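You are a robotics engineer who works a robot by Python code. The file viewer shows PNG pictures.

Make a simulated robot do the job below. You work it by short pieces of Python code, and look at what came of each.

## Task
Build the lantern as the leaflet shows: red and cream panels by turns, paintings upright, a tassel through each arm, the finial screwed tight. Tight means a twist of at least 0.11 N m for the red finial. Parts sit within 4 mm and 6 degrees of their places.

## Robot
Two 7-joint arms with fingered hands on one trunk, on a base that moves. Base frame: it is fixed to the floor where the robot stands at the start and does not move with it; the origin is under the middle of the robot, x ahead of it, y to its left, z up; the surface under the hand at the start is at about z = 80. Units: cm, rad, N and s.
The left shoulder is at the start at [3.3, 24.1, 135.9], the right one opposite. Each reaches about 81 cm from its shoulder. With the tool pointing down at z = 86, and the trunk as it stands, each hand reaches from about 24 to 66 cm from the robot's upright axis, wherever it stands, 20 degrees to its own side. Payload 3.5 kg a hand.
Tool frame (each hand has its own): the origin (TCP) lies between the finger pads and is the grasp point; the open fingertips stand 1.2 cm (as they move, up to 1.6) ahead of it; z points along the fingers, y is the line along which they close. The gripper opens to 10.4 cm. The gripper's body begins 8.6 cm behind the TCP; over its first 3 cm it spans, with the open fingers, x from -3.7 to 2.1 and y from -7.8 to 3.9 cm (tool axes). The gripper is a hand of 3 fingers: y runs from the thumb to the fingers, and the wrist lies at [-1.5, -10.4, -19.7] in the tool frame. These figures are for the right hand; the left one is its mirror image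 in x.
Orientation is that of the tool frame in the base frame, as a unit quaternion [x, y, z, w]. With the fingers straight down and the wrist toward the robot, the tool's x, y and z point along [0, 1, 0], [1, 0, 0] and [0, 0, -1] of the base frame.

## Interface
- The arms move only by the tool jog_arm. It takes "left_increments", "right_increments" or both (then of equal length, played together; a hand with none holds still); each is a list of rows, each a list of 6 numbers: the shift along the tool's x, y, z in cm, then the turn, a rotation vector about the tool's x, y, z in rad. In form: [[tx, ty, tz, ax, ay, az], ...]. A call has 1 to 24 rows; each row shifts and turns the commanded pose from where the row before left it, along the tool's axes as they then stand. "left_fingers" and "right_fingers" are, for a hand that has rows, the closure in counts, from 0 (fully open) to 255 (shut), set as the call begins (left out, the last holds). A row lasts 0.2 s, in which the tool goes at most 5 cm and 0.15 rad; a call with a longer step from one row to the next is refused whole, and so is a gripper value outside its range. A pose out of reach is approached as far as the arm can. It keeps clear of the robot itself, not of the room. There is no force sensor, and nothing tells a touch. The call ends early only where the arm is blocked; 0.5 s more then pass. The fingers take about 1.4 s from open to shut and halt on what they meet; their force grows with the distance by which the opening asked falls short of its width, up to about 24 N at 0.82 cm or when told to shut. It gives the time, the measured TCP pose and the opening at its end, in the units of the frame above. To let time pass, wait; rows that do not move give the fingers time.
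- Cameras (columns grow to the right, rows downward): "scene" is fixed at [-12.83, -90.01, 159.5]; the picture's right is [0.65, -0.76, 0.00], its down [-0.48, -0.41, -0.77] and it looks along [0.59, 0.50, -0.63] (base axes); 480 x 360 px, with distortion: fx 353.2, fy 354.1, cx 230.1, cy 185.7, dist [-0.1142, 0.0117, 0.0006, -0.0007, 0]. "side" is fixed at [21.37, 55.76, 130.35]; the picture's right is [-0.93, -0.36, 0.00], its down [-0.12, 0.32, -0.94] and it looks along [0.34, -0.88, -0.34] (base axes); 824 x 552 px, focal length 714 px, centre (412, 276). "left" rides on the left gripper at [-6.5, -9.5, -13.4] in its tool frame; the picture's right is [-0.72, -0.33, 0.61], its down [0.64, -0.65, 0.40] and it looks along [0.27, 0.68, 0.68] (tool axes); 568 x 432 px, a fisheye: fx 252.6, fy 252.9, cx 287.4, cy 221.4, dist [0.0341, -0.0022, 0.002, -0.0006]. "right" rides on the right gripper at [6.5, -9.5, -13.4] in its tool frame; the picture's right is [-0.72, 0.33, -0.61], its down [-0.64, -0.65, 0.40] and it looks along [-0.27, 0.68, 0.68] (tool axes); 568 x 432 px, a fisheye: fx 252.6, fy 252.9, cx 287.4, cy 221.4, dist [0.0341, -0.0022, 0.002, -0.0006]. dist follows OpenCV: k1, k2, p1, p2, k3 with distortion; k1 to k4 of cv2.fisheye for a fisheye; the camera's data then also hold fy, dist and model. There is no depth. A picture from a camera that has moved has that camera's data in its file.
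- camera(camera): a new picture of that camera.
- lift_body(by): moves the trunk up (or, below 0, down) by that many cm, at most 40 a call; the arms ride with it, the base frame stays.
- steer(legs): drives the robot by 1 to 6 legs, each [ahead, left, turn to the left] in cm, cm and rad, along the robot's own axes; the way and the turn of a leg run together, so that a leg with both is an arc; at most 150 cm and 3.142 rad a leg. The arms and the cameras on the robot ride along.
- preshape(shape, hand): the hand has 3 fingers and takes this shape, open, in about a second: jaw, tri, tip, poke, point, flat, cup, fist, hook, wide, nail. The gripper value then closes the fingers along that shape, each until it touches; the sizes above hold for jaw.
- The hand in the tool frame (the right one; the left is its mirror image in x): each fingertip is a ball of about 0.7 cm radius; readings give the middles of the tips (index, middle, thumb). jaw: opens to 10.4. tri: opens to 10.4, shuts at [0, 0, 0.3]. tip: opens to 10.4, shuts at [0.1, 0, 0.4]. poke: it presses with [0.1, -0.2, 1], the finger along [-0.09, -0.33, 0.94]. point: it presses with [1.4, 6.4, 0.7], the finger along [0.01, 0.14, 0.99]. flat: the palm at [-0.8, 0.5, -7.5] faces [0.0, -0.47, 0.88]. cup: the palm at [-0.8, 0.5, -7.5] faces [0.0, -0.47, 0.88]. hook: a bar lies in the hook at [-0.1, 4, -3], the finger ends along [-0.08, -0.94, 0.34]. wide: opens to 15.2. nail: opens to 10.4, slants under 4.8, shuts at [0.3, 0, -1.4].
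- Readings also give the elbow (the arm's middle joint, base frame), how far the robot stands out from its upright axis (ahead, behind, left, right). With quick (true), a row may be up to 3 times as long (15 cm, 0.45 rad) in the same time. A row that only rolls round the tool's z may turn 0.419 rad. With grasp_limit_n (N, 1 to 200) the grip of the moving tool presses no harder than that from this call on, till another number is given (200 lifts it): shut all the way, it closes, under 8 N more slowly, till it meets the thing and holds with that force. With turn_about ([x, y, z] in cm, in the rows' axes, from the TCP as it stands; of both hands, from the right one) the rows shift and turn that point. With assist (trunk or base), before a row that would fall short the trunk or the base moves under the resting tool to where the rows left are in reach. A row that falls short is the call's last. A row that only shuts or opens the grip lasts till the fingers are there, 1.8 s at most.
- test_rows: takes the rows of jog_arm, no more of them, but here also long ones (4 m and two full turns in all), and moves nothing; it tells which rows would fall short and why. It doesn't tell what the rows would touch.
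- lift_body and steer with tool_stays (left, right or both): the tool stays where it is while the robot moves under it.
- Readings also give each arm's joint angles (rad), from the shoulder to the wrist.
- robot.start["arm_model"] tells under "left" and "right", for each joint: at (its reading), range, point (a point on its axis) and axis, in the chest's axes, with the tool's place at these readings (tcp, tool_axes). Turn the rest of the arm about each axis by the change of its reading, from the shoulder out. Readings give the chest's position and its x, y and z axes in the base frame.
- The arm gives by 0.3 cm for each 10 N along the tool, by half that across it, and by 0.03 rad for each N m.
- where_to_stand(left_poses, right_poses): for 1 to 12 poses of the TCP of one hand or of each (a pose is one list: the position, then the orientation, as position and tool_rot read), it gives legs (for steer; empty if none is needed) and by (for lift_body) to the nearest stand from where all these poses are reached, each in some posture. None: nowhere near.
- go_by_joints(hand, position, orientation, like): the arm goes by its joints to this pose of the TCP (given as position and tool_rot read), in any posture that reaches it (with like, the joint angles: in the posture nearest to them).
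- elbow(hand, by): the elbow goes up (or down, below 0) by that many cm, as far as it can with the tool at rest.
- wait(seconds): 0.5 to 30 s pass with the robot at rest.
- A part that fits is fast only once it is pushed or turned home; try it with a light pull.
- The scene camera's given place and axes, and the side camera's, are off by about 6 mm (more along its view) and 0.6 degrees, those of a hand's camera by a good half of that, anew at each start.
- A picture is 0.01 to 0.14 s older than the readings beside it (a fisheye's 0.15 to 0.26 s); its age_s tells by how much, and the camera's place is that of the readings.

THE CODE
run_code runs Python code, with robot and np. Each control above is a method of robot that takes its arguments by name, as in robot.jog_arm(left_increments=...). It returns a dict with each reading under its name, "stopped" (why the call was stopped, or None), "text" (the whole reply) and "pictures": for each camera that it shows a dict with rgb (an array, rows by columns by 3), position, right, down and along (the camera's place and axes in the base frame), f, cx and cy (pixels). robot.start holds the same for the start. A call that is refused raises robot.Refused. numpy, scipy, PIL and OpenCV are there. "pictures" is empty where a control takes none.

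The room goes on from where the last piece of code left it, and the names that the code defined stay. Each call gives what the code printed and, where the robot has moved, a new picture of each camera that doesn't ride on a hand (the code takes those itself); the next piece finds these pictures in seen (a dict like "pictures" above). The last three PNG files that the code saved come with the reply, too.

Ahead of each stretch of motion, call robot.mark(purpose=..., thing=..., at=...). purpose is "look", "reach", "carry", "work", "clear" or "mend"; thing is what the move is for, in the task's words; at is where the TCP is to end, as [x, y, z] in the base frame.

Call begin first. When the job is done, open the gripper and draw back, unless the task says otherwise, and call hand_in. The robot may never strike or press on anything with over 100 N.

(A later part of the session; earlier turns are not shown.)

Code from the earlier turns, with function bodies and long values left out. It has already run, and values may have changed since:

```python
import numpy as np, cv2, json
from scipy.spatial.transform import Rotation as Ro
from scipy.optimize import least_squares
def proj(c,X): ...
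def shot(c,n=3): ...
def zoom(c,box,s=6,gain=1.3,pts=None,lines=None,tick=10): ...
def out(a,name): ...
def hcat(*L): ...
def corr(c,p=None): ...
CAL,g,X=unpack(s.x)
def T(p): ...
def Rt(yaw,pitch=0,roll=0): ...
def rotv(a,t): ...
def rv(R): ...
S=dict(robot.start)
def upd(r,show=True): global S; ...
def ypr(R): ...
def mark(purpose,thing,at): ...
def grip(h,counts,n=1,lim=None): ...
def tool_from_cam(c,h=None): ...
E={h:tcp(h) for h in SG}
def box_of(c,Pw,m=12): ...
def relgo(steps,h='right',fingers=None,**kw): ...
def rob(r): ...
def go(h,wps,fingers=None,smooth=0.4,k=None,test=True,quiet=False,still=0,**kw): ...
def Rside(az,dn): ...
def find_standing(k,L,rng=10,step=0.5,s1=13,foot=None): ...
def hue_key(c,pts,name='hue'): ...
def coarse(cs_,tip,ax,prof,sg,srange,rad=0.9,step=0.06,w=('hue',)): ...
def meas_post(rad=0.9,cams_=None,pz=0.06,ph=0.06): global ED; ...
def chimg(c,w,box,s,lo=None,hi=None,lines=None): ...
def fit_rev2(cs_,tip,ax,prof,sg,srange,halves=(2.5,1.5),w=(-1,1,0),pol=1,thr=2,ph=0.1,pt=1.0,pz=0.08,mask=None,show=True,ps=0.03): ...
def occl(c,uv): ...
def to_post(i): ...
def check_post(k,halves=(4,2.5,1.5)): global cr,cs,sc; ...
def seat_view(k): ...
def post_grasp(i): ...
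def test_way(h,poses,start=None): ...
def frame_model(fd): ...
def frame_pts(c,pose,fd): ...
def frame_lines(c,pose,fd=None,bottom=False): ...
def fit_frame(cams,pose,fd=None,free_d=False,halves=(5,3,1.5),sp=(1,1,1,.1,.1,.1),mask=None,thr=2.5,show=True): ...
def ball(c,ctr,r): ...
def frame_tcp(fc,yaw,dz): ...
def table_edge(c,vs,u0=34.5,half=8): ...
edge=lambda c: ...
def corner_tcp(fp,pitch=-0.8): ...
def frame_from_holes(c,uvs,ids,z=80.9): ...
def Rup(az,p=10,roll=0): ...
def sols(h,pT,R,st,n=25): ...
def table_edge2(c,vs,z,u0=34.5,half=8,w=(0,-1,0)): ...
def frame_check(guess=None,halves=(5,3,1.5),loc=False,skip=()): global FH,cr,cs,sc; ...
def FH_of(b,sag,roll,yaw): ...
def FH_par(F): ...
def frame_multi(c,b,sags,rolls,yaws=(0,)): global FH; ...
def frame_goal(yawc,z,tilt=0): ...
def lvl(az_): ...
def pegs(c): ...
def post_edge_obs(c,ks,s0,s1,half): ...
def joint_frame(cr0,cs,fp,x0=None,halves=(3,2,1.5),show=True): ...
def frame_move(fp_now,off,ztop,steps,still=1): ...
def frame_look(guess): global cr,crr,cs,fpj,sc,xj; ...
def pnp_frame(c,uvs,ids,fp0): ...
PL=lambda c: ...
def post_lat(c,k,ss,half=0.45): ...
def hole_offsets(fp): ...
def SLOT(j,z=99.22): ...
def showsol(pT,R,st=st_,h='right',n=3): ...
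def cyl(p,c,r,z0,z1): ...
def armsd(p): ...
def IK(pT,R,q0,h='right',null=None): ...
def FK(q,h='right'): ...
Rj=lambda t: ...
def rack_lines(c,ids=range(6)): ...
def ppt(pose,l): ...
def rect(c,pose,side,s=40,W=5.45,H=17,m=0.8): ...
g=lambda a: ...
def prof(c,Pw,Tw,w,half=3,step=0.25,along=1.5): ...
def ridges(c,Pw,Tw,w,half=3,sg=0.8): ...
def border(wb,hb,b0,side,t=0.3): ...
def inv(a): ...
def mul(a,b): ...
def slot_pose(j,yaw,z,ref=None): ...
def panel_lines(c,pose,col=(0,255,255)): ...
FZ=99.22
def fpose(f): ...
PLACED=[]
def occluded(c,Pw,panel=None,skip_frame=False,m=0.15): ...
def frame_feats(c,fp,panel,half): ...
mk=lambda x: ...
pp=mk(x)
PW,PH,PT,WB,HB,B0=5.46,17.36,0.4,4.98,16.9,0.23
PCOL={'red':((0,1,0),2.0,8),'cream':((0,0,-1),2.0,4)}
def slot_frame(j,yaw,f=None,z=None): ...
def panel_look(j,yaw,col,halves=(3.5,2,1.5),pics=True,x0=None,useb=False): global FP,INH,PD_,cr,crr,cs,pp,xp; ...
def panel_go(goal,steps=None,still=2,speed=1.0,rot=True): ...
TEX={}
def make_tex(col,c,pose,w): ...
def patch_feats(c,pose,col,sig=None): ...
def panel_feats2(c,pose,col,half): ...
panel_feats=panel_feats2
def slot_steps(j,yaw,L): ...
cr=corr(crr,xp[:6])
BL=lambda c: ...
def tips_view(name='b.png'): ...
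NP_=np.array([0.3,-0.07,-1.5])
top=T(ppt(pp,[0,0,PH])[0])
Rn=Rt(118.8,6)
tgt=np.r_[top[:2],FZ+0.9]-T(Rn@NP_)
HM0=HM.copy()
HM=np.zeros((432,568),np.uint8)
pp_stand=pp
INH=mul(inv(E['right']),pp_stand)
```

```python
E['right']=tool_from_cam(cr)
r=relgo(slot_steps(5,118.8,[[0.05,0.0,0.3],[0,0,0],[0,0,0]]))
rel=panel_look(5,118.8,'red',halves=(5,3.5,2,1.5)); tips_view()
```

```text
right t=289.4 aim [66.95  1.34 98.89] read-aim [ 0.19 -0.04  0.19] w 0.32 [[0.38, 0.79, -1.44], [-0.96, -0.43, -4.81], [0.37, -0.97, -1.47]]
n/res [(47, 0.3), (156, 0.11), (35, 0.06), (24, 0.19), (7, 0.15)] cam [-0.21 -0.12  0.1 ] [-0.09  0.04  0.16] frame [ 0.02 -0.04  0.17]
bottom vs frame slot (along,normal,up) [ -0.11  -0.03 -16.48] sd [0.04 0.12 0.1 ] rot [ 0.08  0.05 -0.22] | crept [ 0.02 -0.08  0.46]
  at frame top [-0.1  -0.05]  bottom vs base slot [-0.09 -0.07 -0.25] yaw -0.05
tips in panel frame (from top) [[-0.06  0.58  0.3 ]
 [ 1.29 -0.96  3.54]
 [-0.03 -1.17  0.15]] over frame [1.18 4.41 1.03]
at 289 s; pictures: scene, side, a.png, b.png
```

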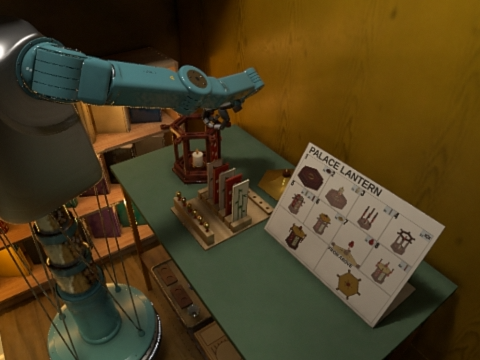

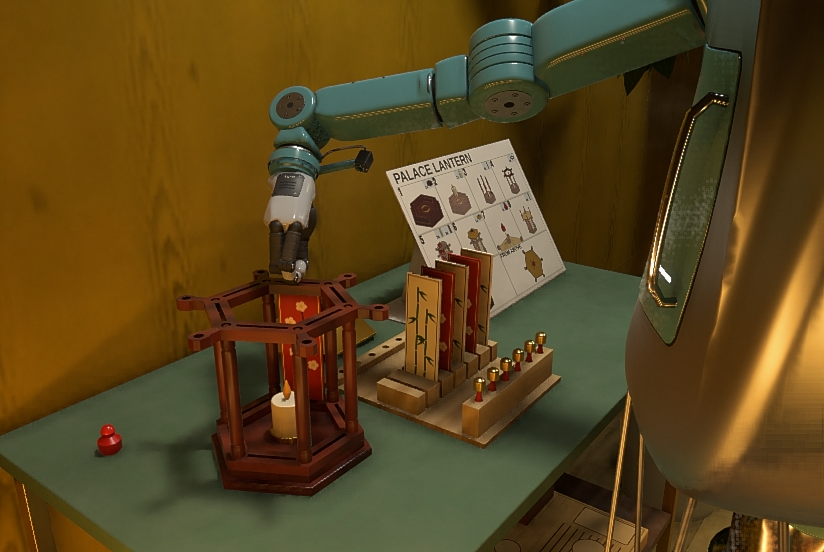

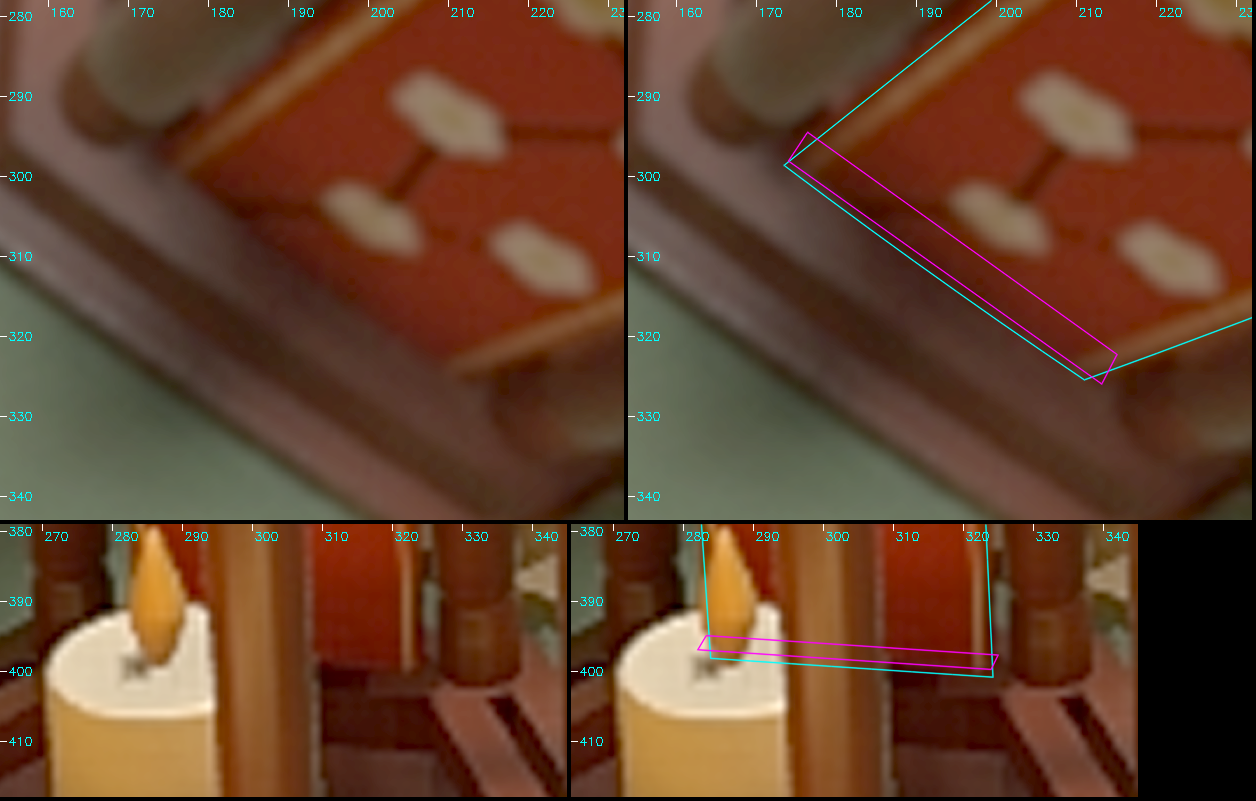

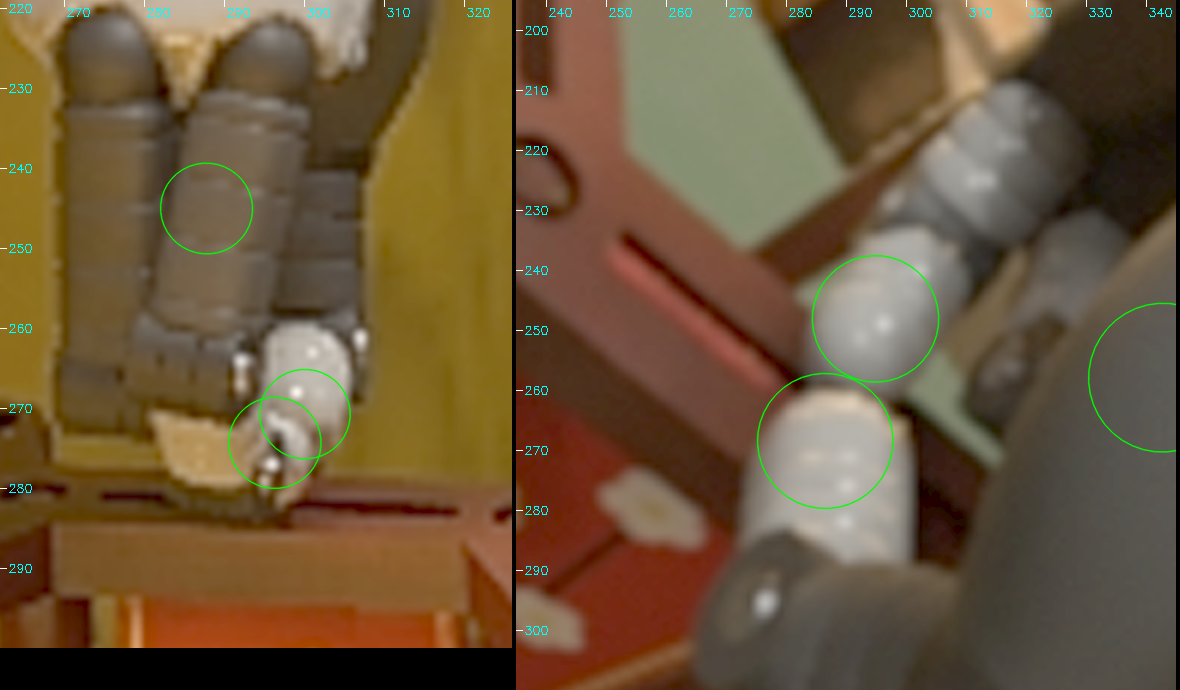

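```python
INH=(INH[0]+[0,0,1.1],INH[1])
rel=panel_look(5,118.8,'red',pics=False)
rel=panel_look(5,118.8,'red',pics=False); print('top',T(ppt(pp,[0,0,PH])))
```

```text
n/res [(48, 0.21), (164, 0.11), (61, 0.05), (21, 0.14), (7, 0.14)] cam [-0.21 -0.03  0.19] [ 0.21 -0.02  0.21] frame [ 0.02 -0.03  0.16]
bottom vs frame slot (along,normal,up) [ -0.13   0.12 -17.5 ] sd [0.04 0.09 0.08] rot [0.43 0.07 0.06] | crept [-0.01 -0.08 -0.16]
  at frame top [-0.11 -0.01]  bottom vs base slot [-0.12  0.08 -1.27] yaw 0.22
n/res [(49, 0.26), (164, 0.11), (61, 0.07), (21, 0.13), (6, 0.2)] cam [-0.2  -0.07  0.15] [0.02 0.01 0.27] frame [ 0.02 -0.03  0.17]
bottom vs frame slot (along,normal,up) [ -0.12   0.05 -17.49] sd [0.06 0.14 0.1 ] rot [ 0.31  0.06 -0.13] | crept [-0.    0.    0.01]
  at frame top [-0.11 -0.05]  bottom vs base slot [-0.1   0.01 -1.26] yaw 0.04
top [[66.67  1.15 99.09]]
at 289 s; pictures: none, as the robot has not moved
```

```python
PLACED.append(5); HM=HM0
E['right']=tool_from_cam(cr); p=T(E['right'][0])
mark('clear','red panel',p+[-1,-1.5,4])
r=go('right',[(p+[0,0,1.5],None,1.5),(p+[-1,-1.5,4],Rt(114,2),2)],smooth=0.2,k=0)
r=upd(robot.preshape(shape='jaw',hand='right'))
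def rack_top(i): return (T(X['N%df'%i])+T(X['N%db'%i]))/2*[1,1,0]+[0,0,97.48]
pk=rack_top(1)
mark('reach','cream panel',pk+[0,0,-0.3])
r=go('right',[(pk+[1,2,5],Rt(94,1),3),(pk+[0,0,2.2],Rt(90,1),1.6)],fingers=208,still=1,k=0,grasp_limit_n=200)
cr=corr(shot('right')); cs=corr(shot('side')); print(S['right_fingertips'])
out(hcat(zoom(cr,(170,190,350,370),4,1.6,lines=rack_lines(cr,[1,2])),zoom(cs,(380,230,480,390),5,1.5,lines=rack_lines(cs,[1,2]))),'a.png')
```

```text
right t=290.7 aim [ 66.    -0.21 102.84] read-aim [0.14 0.26 0.22] [-0.28 -0.38 -0.16] w 0.33 q [ 1.06  0.55 -0.91  0.99  1.66 -1.45 -1.39] elb [ 48.21 -24.09 123.59]
right t=294.0 aim [ 57.9  -13.54  99.68] read-aim [0.03 0.11 0.26] [-0.06 -0.11 -0.28] w 1.74 q [ 0.53  1.15 -0.74  1.72  1.72 -0.99 -0.98] elb [ 38.03 -41.58 124.89]
[[0.6, 1.71, 0.37], [-1.14, 1.74, 0.41], [0.01, -1.81, 0.27]]
at 294 s; pictures: scene, side, a.png
```

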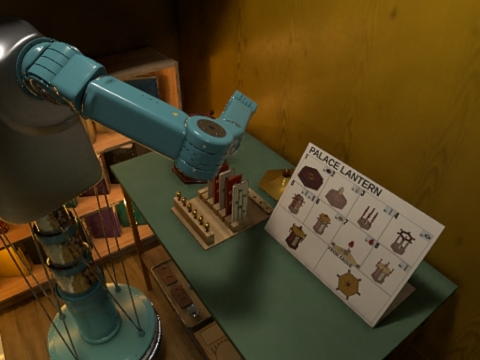

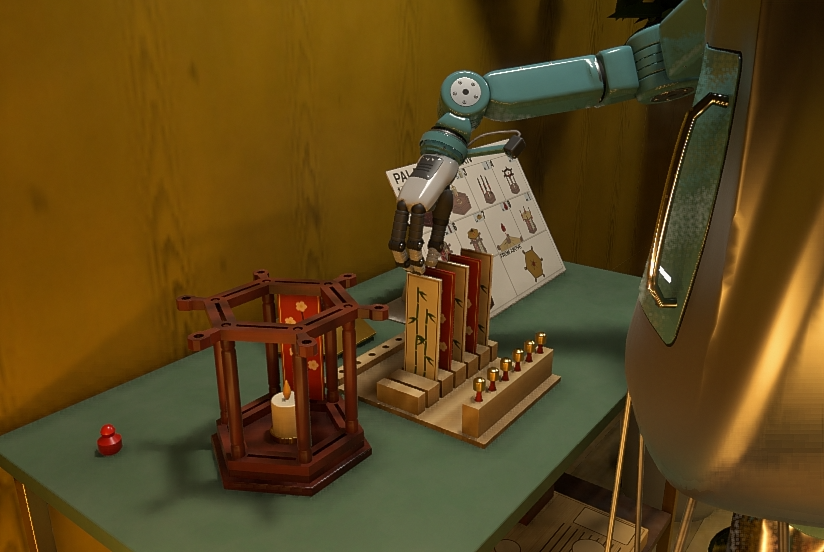

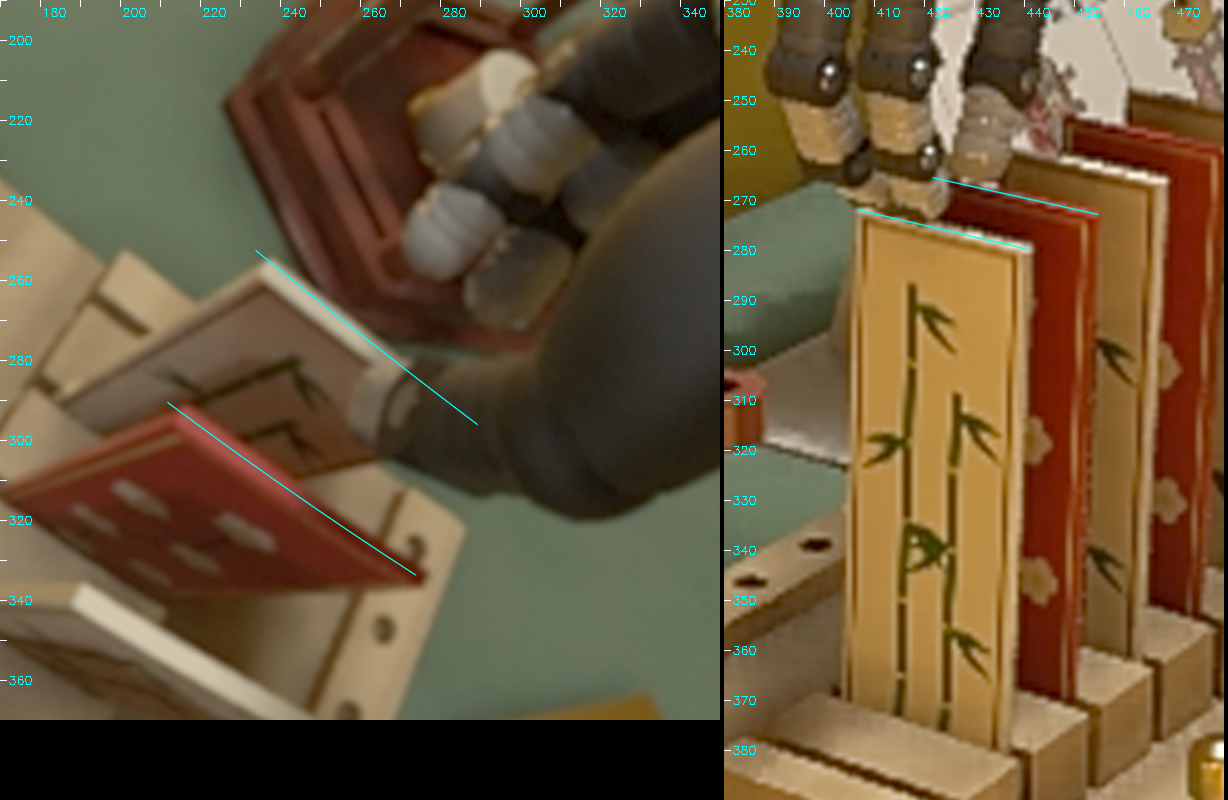

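```python
r=relgo([[0.1,-0.08,-1.3],[0,0,-1.24]])
grip('right',254,n=1)
cr=corr(shot('right')); cs=corr(shot('side'))
def held_guess(d,tilt=0): return (np.array([0,0.0,PH-d]),np.diag([-1.,1,-1]))
tv=tool_from_cam(cr)
L=panel_lines(cr,mul(tv,held_guess(0.25)))+panel_lines(cr,mul(tv,held_guess(0.6)),(255,0,255))
out(hcat(zoom(cr,(220,215,310,310),8,1.6,lines=L),zoom(cs,(390,245,460,315),10,1.5)),'a.png')
```

```text
right t=294.8 aim [ 58.   -13.62  97.14] read-aim [0.07 0.15 0.17] w 1.72 [[0.6, 1.71, 0.37], [-1.14, 1.74, 0.41], [0.01, -1.81, 0.27]]
right t=295.9 width 0.0 [[0.7, 0.51, 0.41], [-1.05, 0.6, 0.5], [0.02, -0.78, 0.32]]
at 296 s; pictures: scene, side, a.png
```

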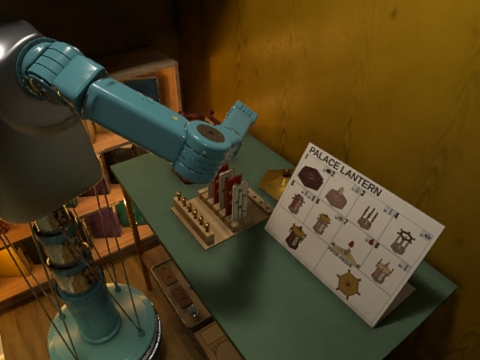

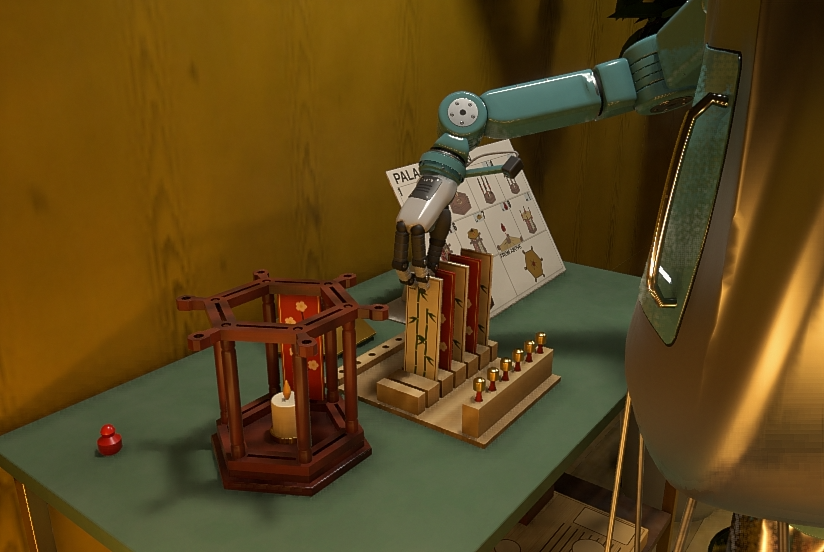

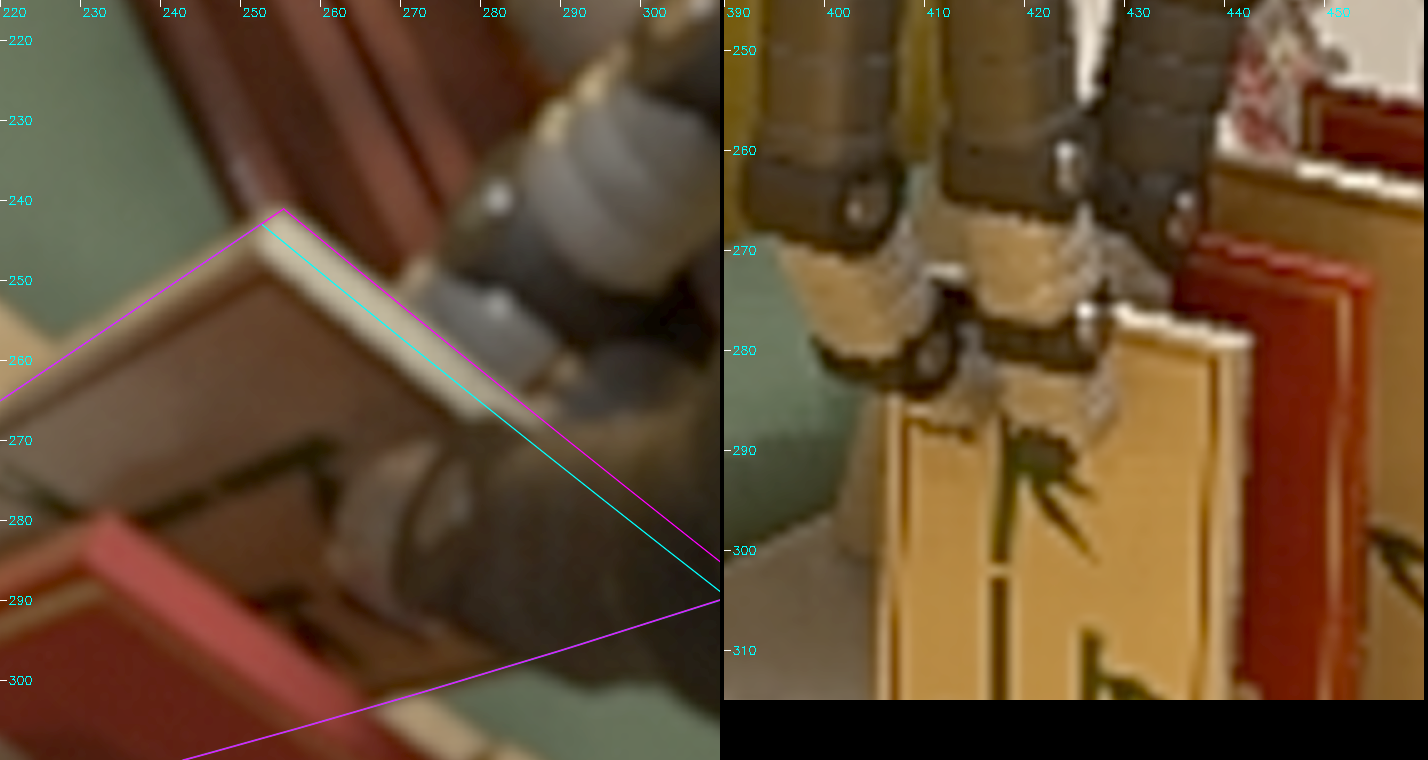

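```python
mark('carry','cream panel',SLOT(0,100.5))
c0=cr; p=T(E['right'][0])
r=go('right',[(p+[0,0,4.5],None,1.5)],smooth=0.2,still=1,k=0); print(S['right_fingertips'])
crr=corr(shot('right')); cs=corr(shot('side'))
PCOL['cream']=((-0.3,-0.4,-0.6),1.0,4)
def inhand_fit(col,guess,halves=(4,3,2,1.5)):
    global cr,pp,INH
    x=np.zeros(12); SGx=np.array([.15]*3+[.006]*3+[.6]*3+[.05]*3); cam=lambda x:corr(crr,x[:6])
    pan=lambda x:mul(mul(tool_from_cam(cam(x)),(x[6:9],Ro.from_rotvec(x[9:]).as_matrix())),guess)
    for half in halves:
        DP=[panel_feats(cc,pan(x),col,half) for cc in (cam(x),cs)]
        def f(x):
            p_=pan(x); f.r=[((proj(cc,ppt(p_,d[0]))-d[1])*d[2]).sum(1) for cc,d in zip((cam(x),cs),DP)]
            return np.r_[0.6*rob(np.concatenate(f.r)/0.35),x/SGx,x[7]/0.1]
        x=least_squares(f,x,x_scale=SGx).x
    f(x); cr=cam(x); pp=pan(x); INH=mul(inv(tool_from_cam(cr)),pp)
    print([(len(r_),round(float(np.median(np.abs(r_))),2)) for r_ in f.r],'top in tool',ppt(INH,[0,0,PH])[0],'foot',INH[0],'rot',np.degrees(rv(INH[1]@np.diag([-1,1,-1.]))))
    return DP
DP=inhand_fit('cream',held_guess(0.25))
out(hcat(zoom(cr,(160,215,310,330),6,1.8,lines=panel_lines(cr,pp),pts=DP[0][1]),zoom(cs,(390,230,460,380),6,1.5,lines=panel_lines(cs,pp),pts=DP[1][1])),'a.png')
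```

```text
right t=297.1 aim [ 58.   -13.62 101.64] read-aim [0.17 0.19 0.24] [-0.06 -0.11 -0.28] w 0.0 q [ 0.57  1.19 -0.76  1.75  1.74 -1.01 -0.96] elb [ 38.2  -41.88 125.62]
[[0.7, 0.51, 0.41], [-0.99, 0.77, 0.47], [-0.01, -0.68, 0.28]]
[(39, 0.07), (23, 0.37)] top in tool [-0.15 -0.07 -0.25] foot [-0.52 -0.04 17.11] rot [-0.12 -1.23  2.16]
at 297 s; pictures: scene, side, a.png
```

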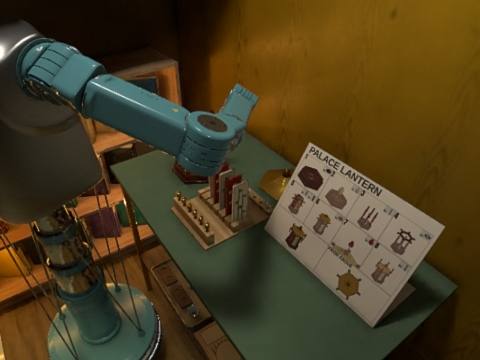

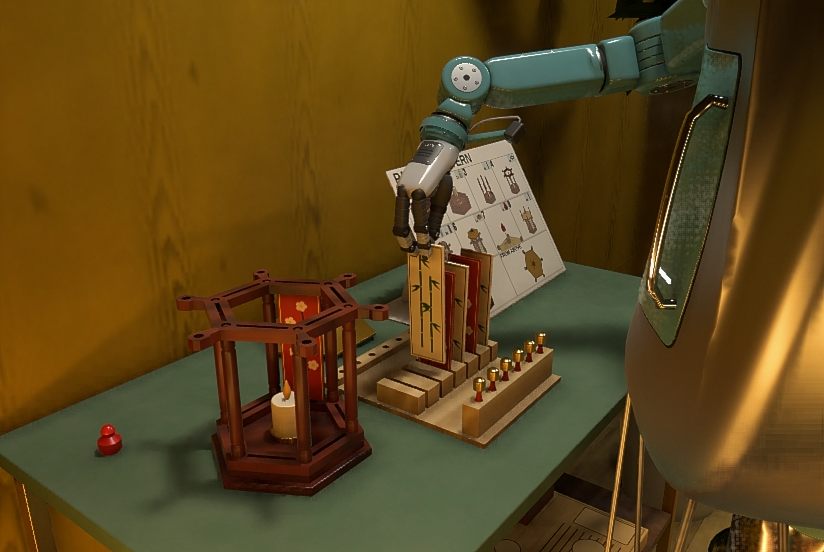

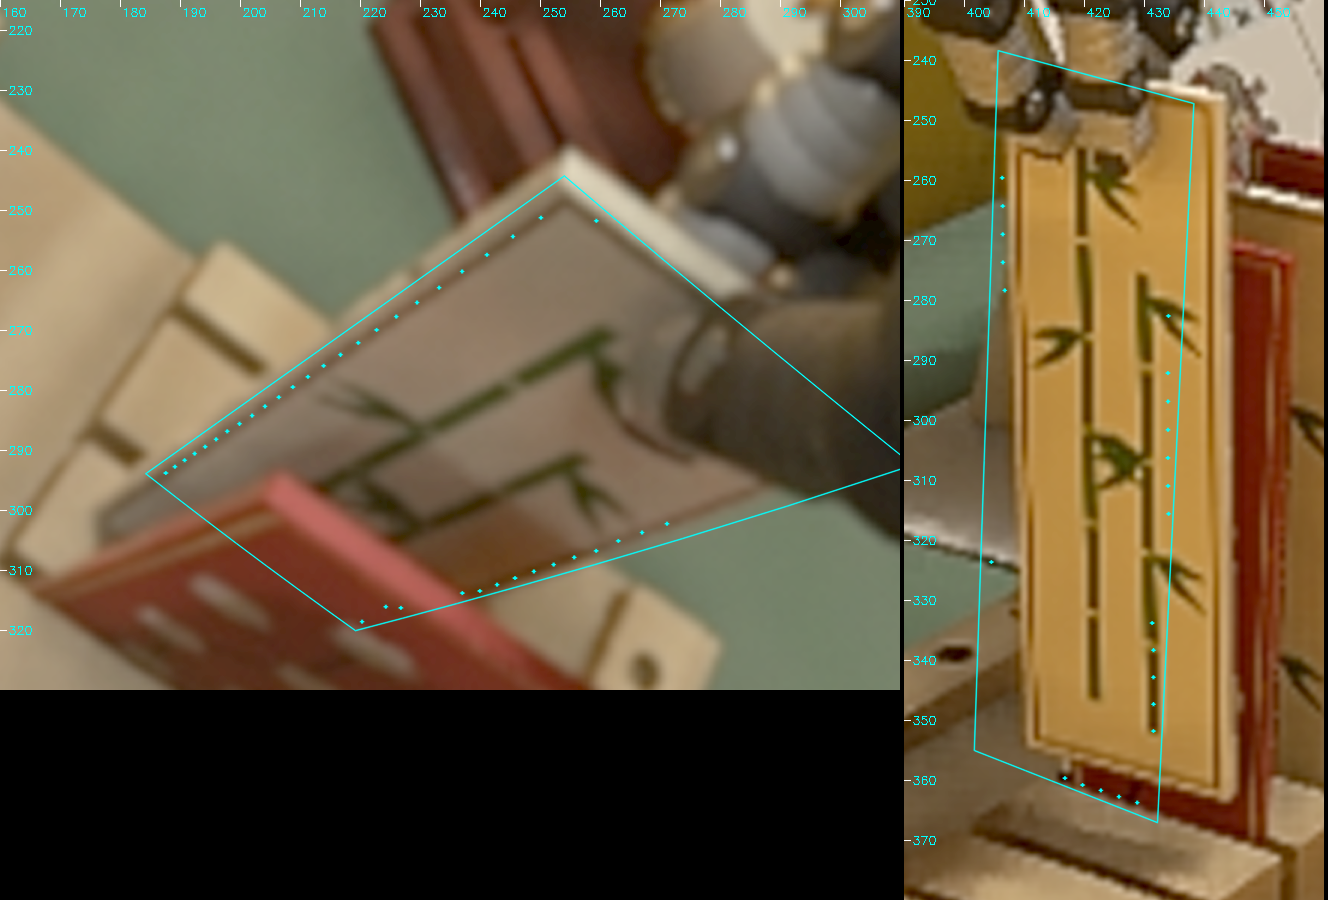

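```python
def held_guess(d,tilt=0,x=0.0):
    R=rotv([1,0,0],np.radians(tilt))@np.diag([-1.,1,-1]); return (np.array([x,0,-d])-R@[0,0,PH],R)
def inhand_fit(col,guesses,halves=(3,2,1.5),show=True):
    global cr,pp,INH
    best=None
    for guess in guesses:
        x=np.zeros(12); SGx=np.array([.15]*3+[.006]*3+[.6]*3+[.03]*3); cam=lambda x:corr(crr,x[:6])
        pan=lambda x:mul(mul(tool_from_cam(cam(x)),(x[6:9],Ro.from_rotvec(x[9:]).as_matrix())),guess)
        for half in halves:
            DP=[panel_feats(cc,pan(x),col,half) for cc in (cam(x),cs)]
            def f(x):
                p_=pan(x); f.r=[((proj(cc,ppt(p_,d[0]))-d[1])*d[2]).sum(1) for cc,d in zip((cam(x),cs),DP)]
                return np.r_[0.6*rob(np.concatenate(f.r)/0.35),x/SGx,x[7]/0.1]
            x=least_squares(f,x,x_scale=SGx,max_nfev=15).x
        f(x); sc_=sum((np.abs(r_)<0.4).sum() for r_ in f.r)
        if best is None or sc_>best[0]: best=(sc_,cam(x),pan(x),DP,f.r)
    sc_,cr,pp,DP,rr=best; INH=mul(inv(tool_from_cam(cr)),pp)
    if show: print(sc_,[(len(r_),round(float(np.median(np.abs(r_))),2)) for r_ in rr],'top in tool',ppt(INH,[0,0,PH])[0],'foot',INH[0],'rot',np.degrees(rv(INH[1]@np.diag([-1,1,-1.]))))
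    return DP
DP=inhand_fit('cream',[held_guess(0.25,t) for t in (3,4.5,6,7.5)])
make_tex('creamtmp',cs,pp,(0.5,0.3,0.2))
out(hcat(zoom(cr,(160,215,310,330),6,1.8,lines=panel_lines(cr,pp),pts=DP[0][1]),zoom(cs,(390,230,460,380),6,1.5,lines=panel_lines(cs,pp),pts=DP[1][1])),'a.png')
```

```text
84 [(37, 0.05), (49, 0.13)] top in tool [-0.02 -0.09 -0.48] foot [ 0.09 -1.29 16.84] rot [ 3.97  0.49 -3.23]
at 297 s; pictures: a.png
```

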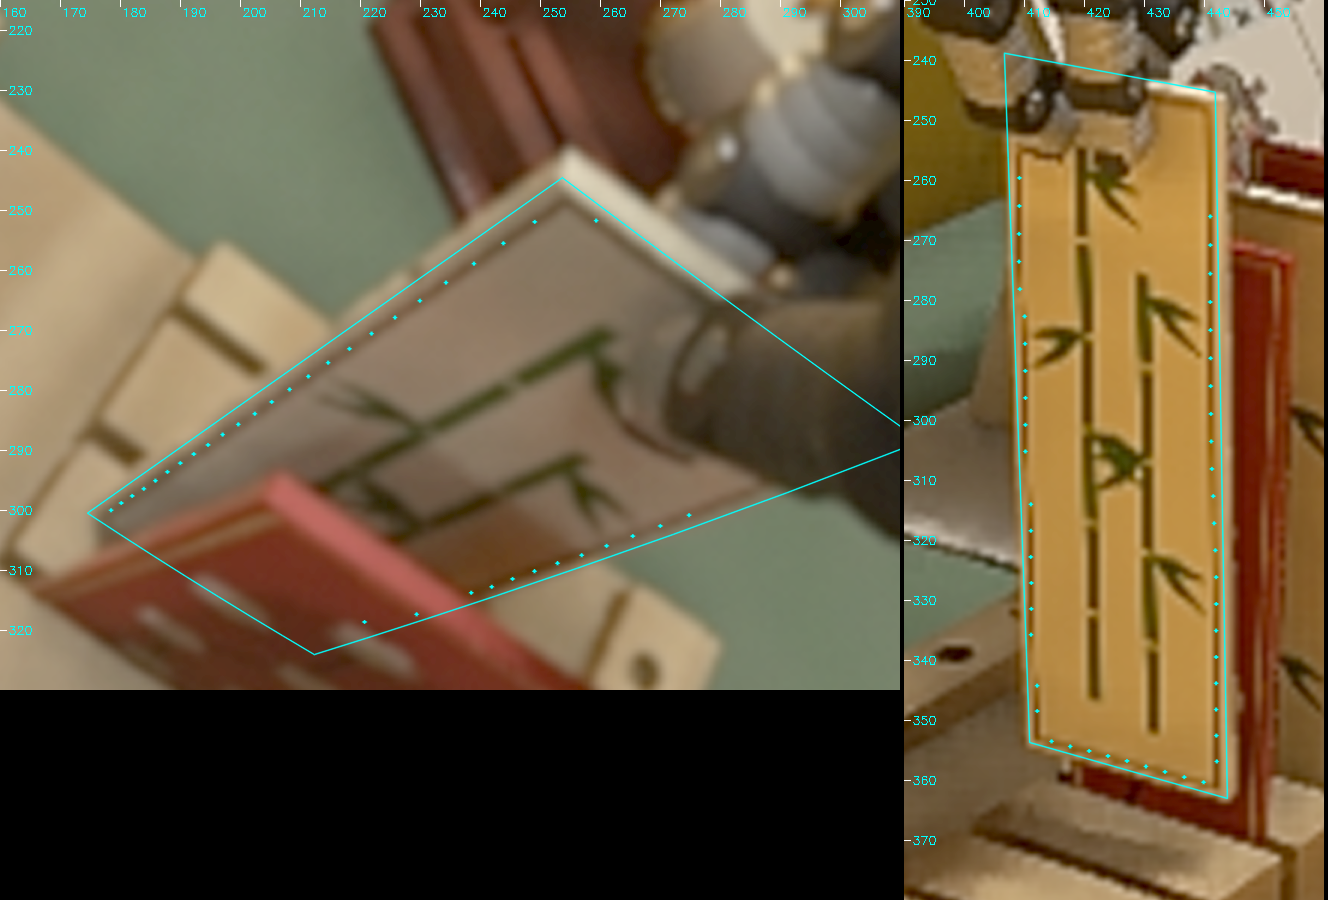

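```python
def carry_panel(j,yaw,h0=1.0):
    tg=mul(slot_frame(j,yaw,z=FZ+h0),inv(INH)); pt=T(tg[0]); p=T(E['right'][0]); print(pt,ypr(tg[1]))
    return go('right',[([p[0]+0.3,p[1]+0.4,pt[2]+1.2],None,3.2),(pt+[0,0,0.9],tg[1],2.8,0.135),(pt,tg[1],1.0)],still=2,k=0.15)
r=carry_panel(0,-1.2); print(S['right_fingertips'])
rel=panel_look(0,-1.2,'cream',halves=(5,3.5,2,1.5))
def wide_view():
    out(hcat(zoom(cr,(130,170,330,380),4,1.9,pts=np.vstack([PD_[0][0][1],PD_[1][0][1],PD_[2]])),zoom(cs,box_of(cs,ppt(pp,[[-3,0,0],[3,0,PH]]),22),4,1.6,pts=PD_[1][1][1])),'b.png')
wide_view()
```

```text
[ 70.38   7.1  117.11] [-4.23  3.98 -0.37]
right t=301.8 aim [ 70.38   7.1  117.11] read-aim [0.14 0.11 0.24] [-0.49 -0.15 -0.09] w 0.0 q [ 1.24  0.37 -1.    1.52  0.45 -1.75  1.18] elb [ 49.5  -18.27 126.81]
[[0.43, 0.49, 0.42], [-1.11, 0.63, 0.46], [-0.04, -0.69, 0.27]]
n/res [(87, 0.22), (138, 0.14), (44, 0.02), (51, 0.11), (19, 0.13)] cam [ 0.04 -0.2   0.  ] [-0.17 -0.23  0.01] frame [ 0.02 -0.03  0.16]
bottom vs frame slot (along,normal,up) [0.52 0.28 1.36] sd [0.07 0.09 0.05] rot [-0.33 -1.83 -2.05] | crept [-0.46 -0.23 -0.2 ]
at 302 s; pictures: scene, side, a.png, b.png
```

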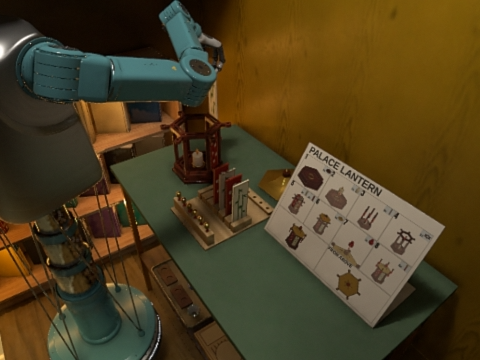

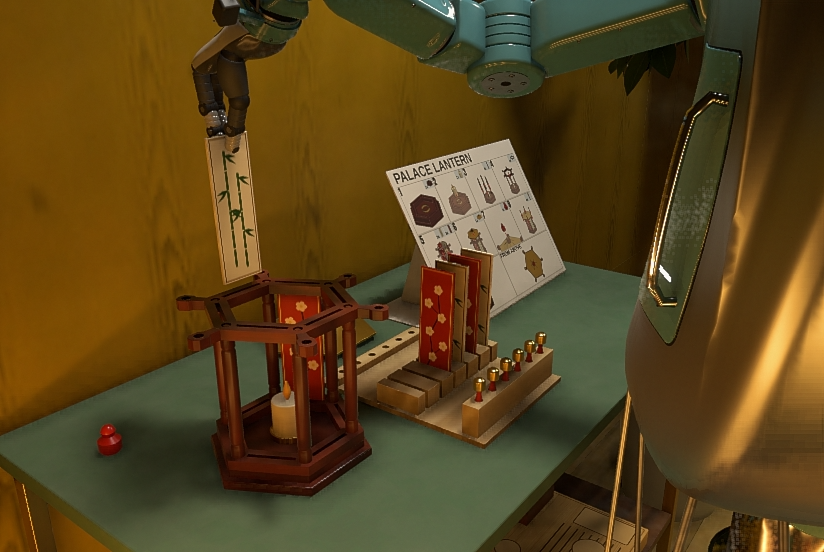

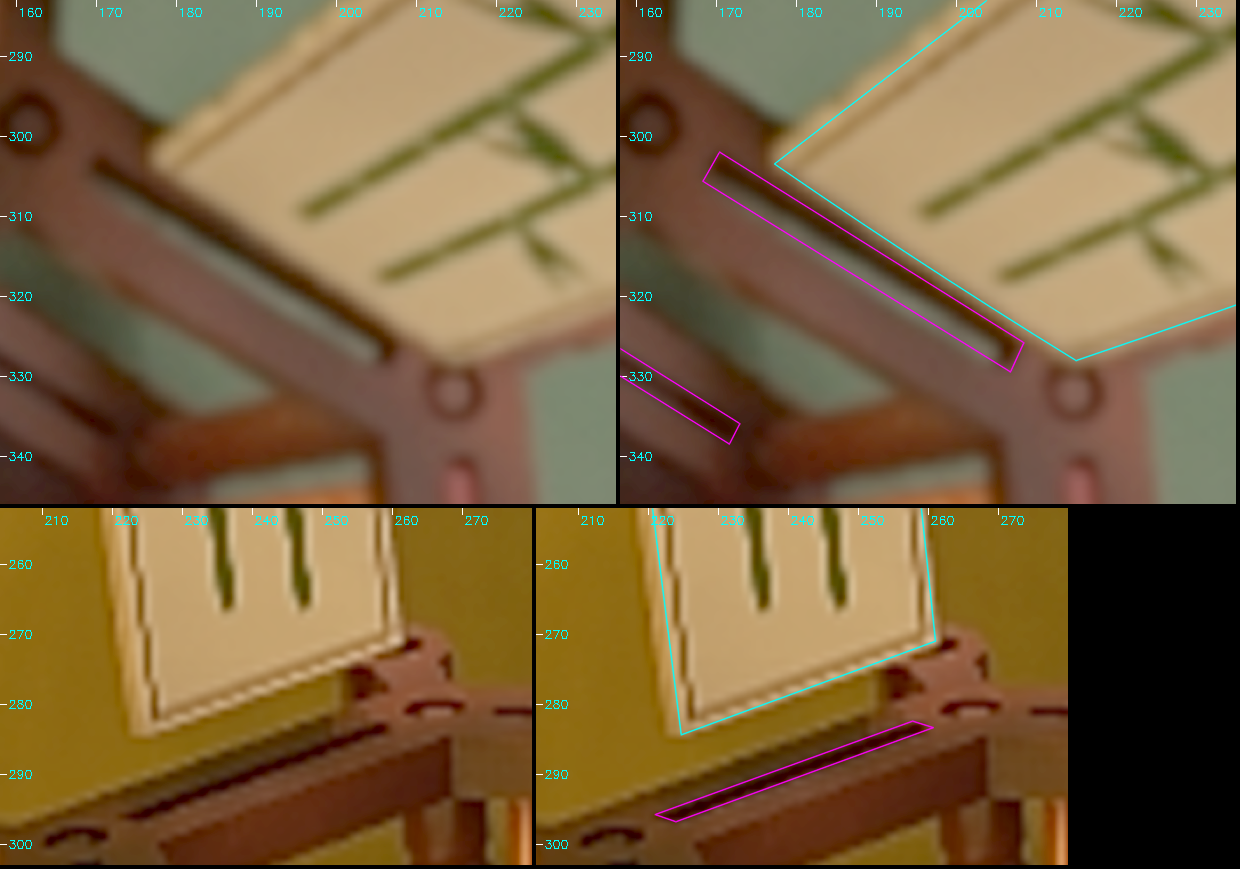

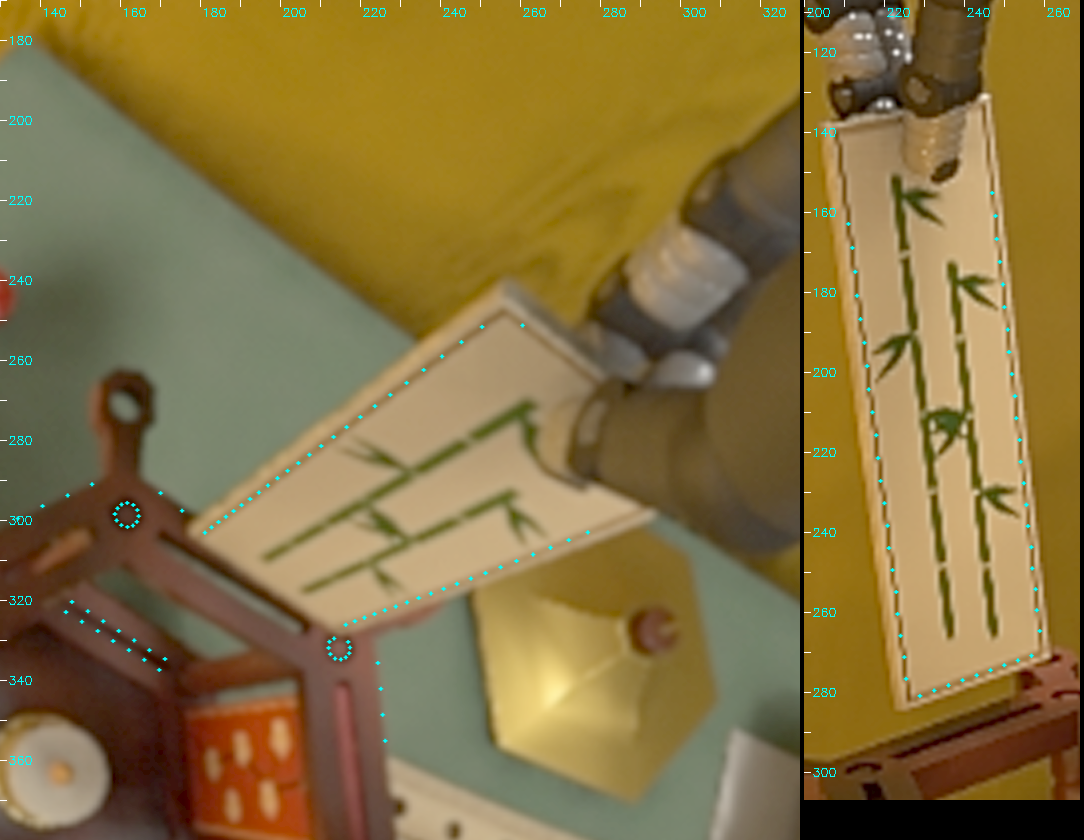

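```python
make_tex('cream',cs,pp,(0.5,0.3,0.2))
im=TEX['cream']['rgb'][::-1].astype(np.uint8); im=cv2.resize(im,None,fx=2,fy=2)
TEX['cream']['patch']=[(-0.75,2.7,0.65,1.6),(0.85,2.0,0.65,1.5),(1.4,5.9,0.95,1.3),(0.05,8.3,1.3,1.2),(-1.4,10.9,0.95,1.3),(1.4,12.3,0.95,1.3)]
for x,z,hx,hz in TEX['cream']['patch']: cv2.rectangle(im,(int((x-hx+PW/2)*40),int((PH-z-hz)*40)),(int((x+hx+PW/2)*40),int((PH-z+hz)*40)),(0,255,255),1)
rel=panel_look(0,-1.2,'cream',pics=False); rel=panel_look(0,-1.2,'cream',pics=False)
for c in (cr,cs):
    P_,e,n=patch_feats(c,pp,'cream'); print(c['name'],np.unique(np.round(np.c_[P_[:,2],e-proj(c,ppt(pp,P_))],2),axis=0))
out(hcat(im,g(rect(cs,pp,-1,W=PW,H=PH)),g(rect(cr,pp,-1,W=PW,H=PH))),'a.png')
```

```text
n/res [(86, 0.25), (138, 0.13), (69, 0.04), (75, 0.06), (19, 0.18)] cam [ 0.01 -0.17  0.02] [-0.15 -0.21  0.01] frame [ 0.02 -0.03  0.17]
bottom vs frame slot (along,normal,up) [0.52 0.28 1.35] sd [0.03 0.04 0.02] rot [-0.53 -1.7  -2.31] | crept [ 0.    0.   -0.03]
n/res [(85, 0.22), (137, 0.13), (69, 0.03), (75, 0.05), (19, 0.13)] cam [ 0.01 -0.17  0.02] [-0.14 -0.21  0.  ] frame [ 0.02 -0.03  0.18]
bottom vs frame slot (along,normal,up) [0.52 0.28 1.35] sd [0.03 0.04 0.02] rot [-0.53 -1.7  -2.31] | crept [0. 0. 0.]
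right [[ 2.   -0.07  0.02]
 [ 2.7   0.13 -0.1 ]
 [ 5.9   0.2  -0.18]
 [ 8.3  -0.02  0.02]
 [10.9   0.04  0.01]
 [12.3   0.08 -0.03]]
side [[ 2.   -0.    0.  ]
 [ 2.7  -0.04 -0.01]
 [ 5.9   0.02  0.06]
 [ 8.3   0.01  0.05]
 [10.9  -0.01  0.03]
 [12.3   0.04  0.09]]
at 302 s; pictures: a.png
```

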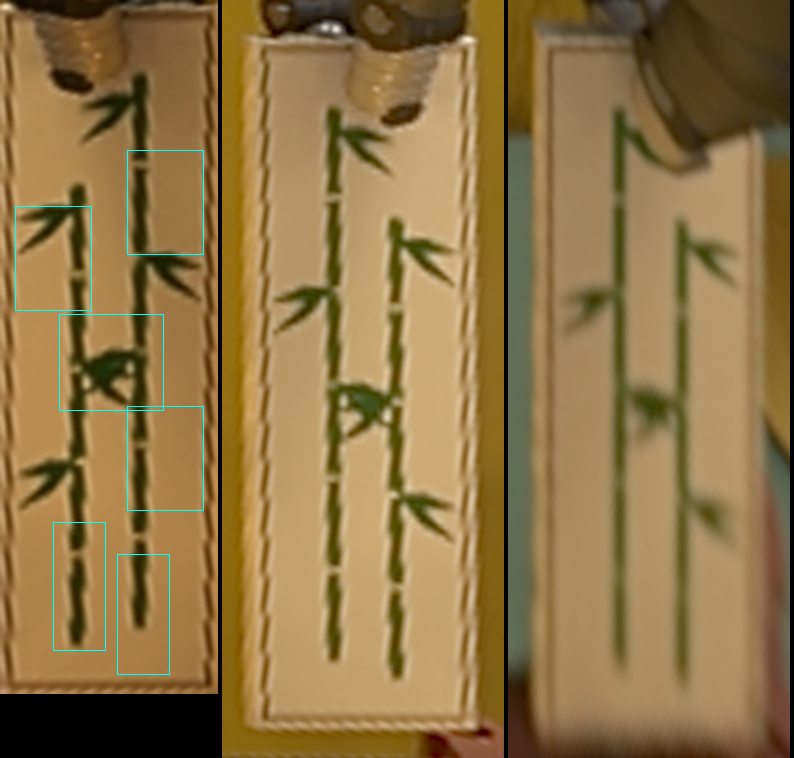

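```python
TEX['cream']['patch']=[(0.8,2.6,0.65,1.6),(-0.8,2.2,0.65,1.6),(-1.35,5.4,1.0,1.3),(0.0,8.0,1.35,1.2),(1.4,10.5,1.0,1.3),(-1.35,12.0,1.0,1.3)]
rel=panel_look(0,-1.2,'cream',pics=False)
panel_go(slot_frame(0,-1.2,z=FZ+0.4))
rel=panel_look(0,-1.2,'cream')
```

```text
n/res [(86, 0.24), (137, 0.14), (75, 0.04), (81, 0.07), (19, 0.09)] cam [ 0.01 -0.17  0.01] [-0.12 -0.21  0.01] frame [ 0.02 -0.03  0.16]
bottom vs frame slot (along,normal,up) [0.52 0.28 1.35] sd [0.03 0.03 0.02] rot [-0.55 -1.68 -2.32] | crept [-0.   -0.    0.01]
right t=303.0 aim [ 70.39   7.18 116.31] read-aim [-0.18  0.12  0.02] [ 0.01  0.24 -0.34] w 0.0 q [ 1.22  0.41 -1.02  1.57  0.47 -1.71  1.2 ] elb [ 49.41 -19.01 126.31]
n/res [(82, 0.2), (125, 0.14), (75, 0.03), (81, 0.1), (22, 0.09)] cam [-0.04 -0.13  0.13] [-0.   -0.14 -0.03] frame [ 0.02 -0.03  0.15]
bottom vs frame slot (along,normal,up) [-0.1  -0.07  0.34] sd [0.03 0.03 0.02] rot [-0.25  0.12 -0.14] | crept [ 0.01 -0.03 -0.03]
at 303 s; pictures: scene, side, a.png
```

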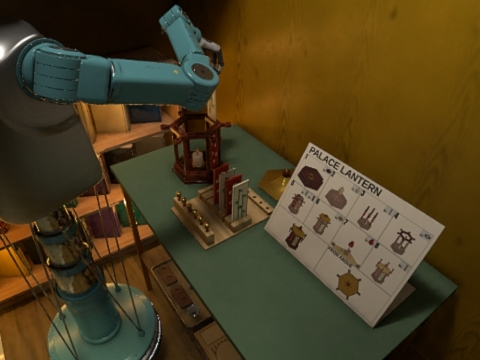

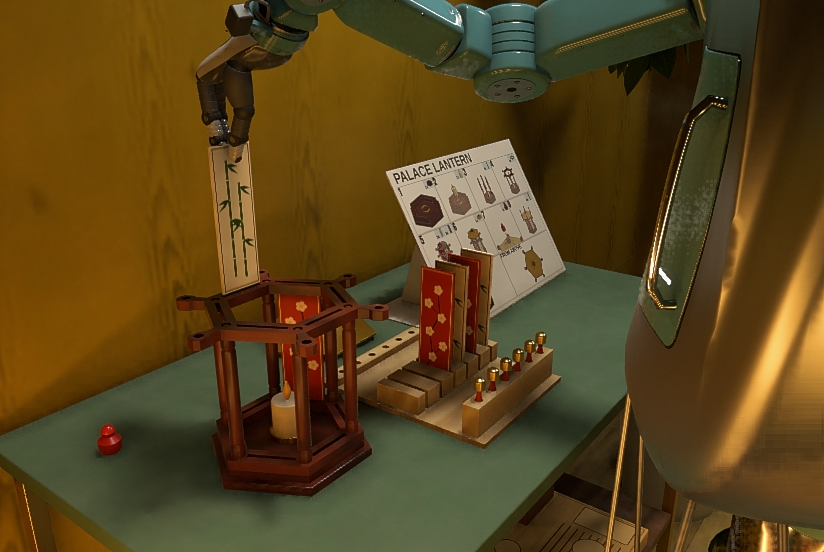

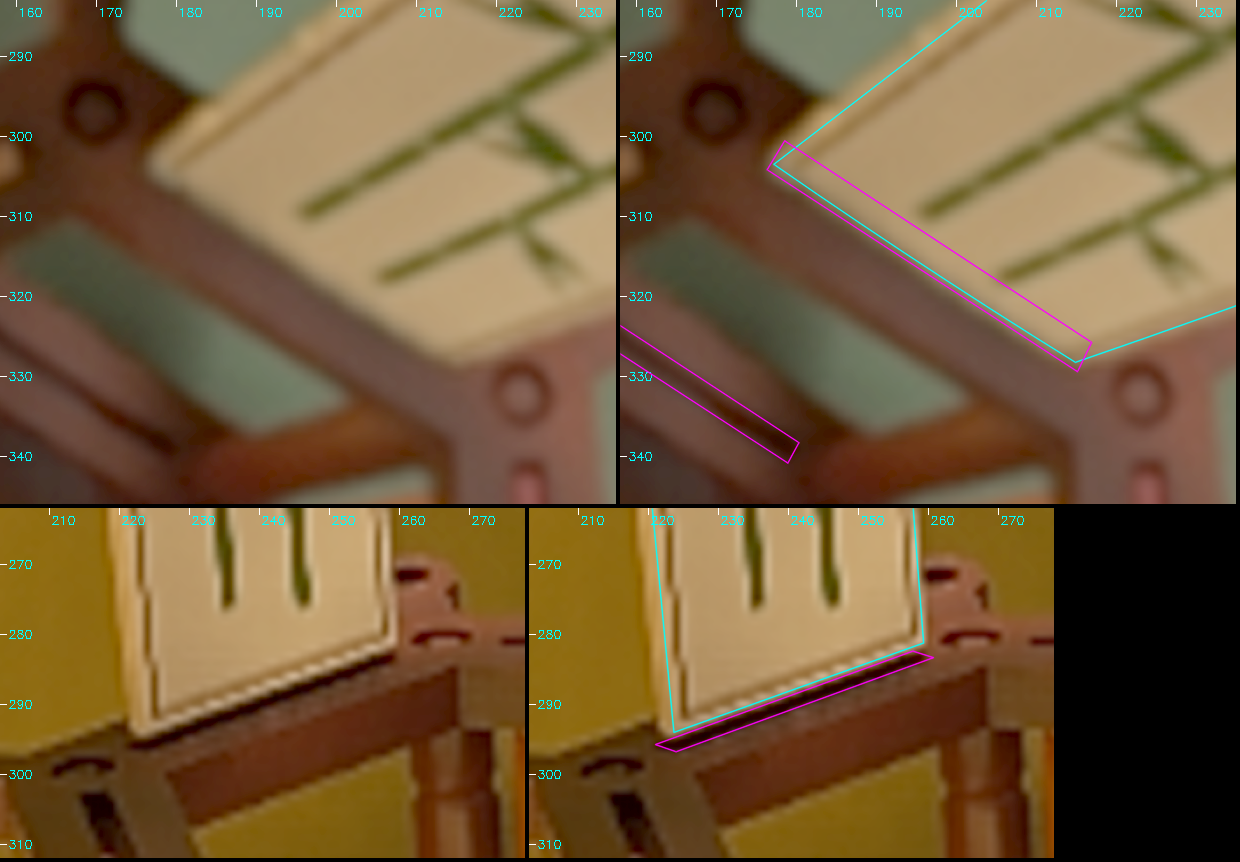

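```python
def enter(j,yaw,col,rel,depth=0.5):
    E['right']=tool_from_cam(cr); d=rel[0]; h=d[2]
    relgo(slot_steps(j,yaw,[[-d[0],-d[1],-0.35*h],[0,0,-(0.65*h+depth)/2],[0,0,-(0.65*h+depth)/2],[0,0,0],[0,0,0]]))
    return panel_look(j,yaw,col)
rel=enter(0,-1.2,'cream',rel)
```

```text
right t=304.3 aim [ 70.48   7.13 115.38] read-aim [-0.21  0.1   0.09] w 0.0 [[0.43, 0.49, 0.42], [-1.11, 0.63, 0.46], [-0.04, -0.69, 0.27]]
n/res [(77, 0.18), (123, 0.13), (74, 0.04), (72, 0.08), (21, 0.1)] cam [-0.01 -0.19  0.21] [-0.12 -0.05  0.  ] frame [ 0.02 -0.03  0.16]
bottom vs frame slot (along,normal,up) [-0.1  -0.04 -0.44] sd [0.03 0.03 0.02] rot [-0.26  0.09 -0.09] | crept [-0.01  0.01  0.02]
  at frame top [-0.1  -0.04]  bottom vs base slot [-0.08 -0.02 15.79] yaw 0.07
at 304 s; pictures: scene, side, a.png
```

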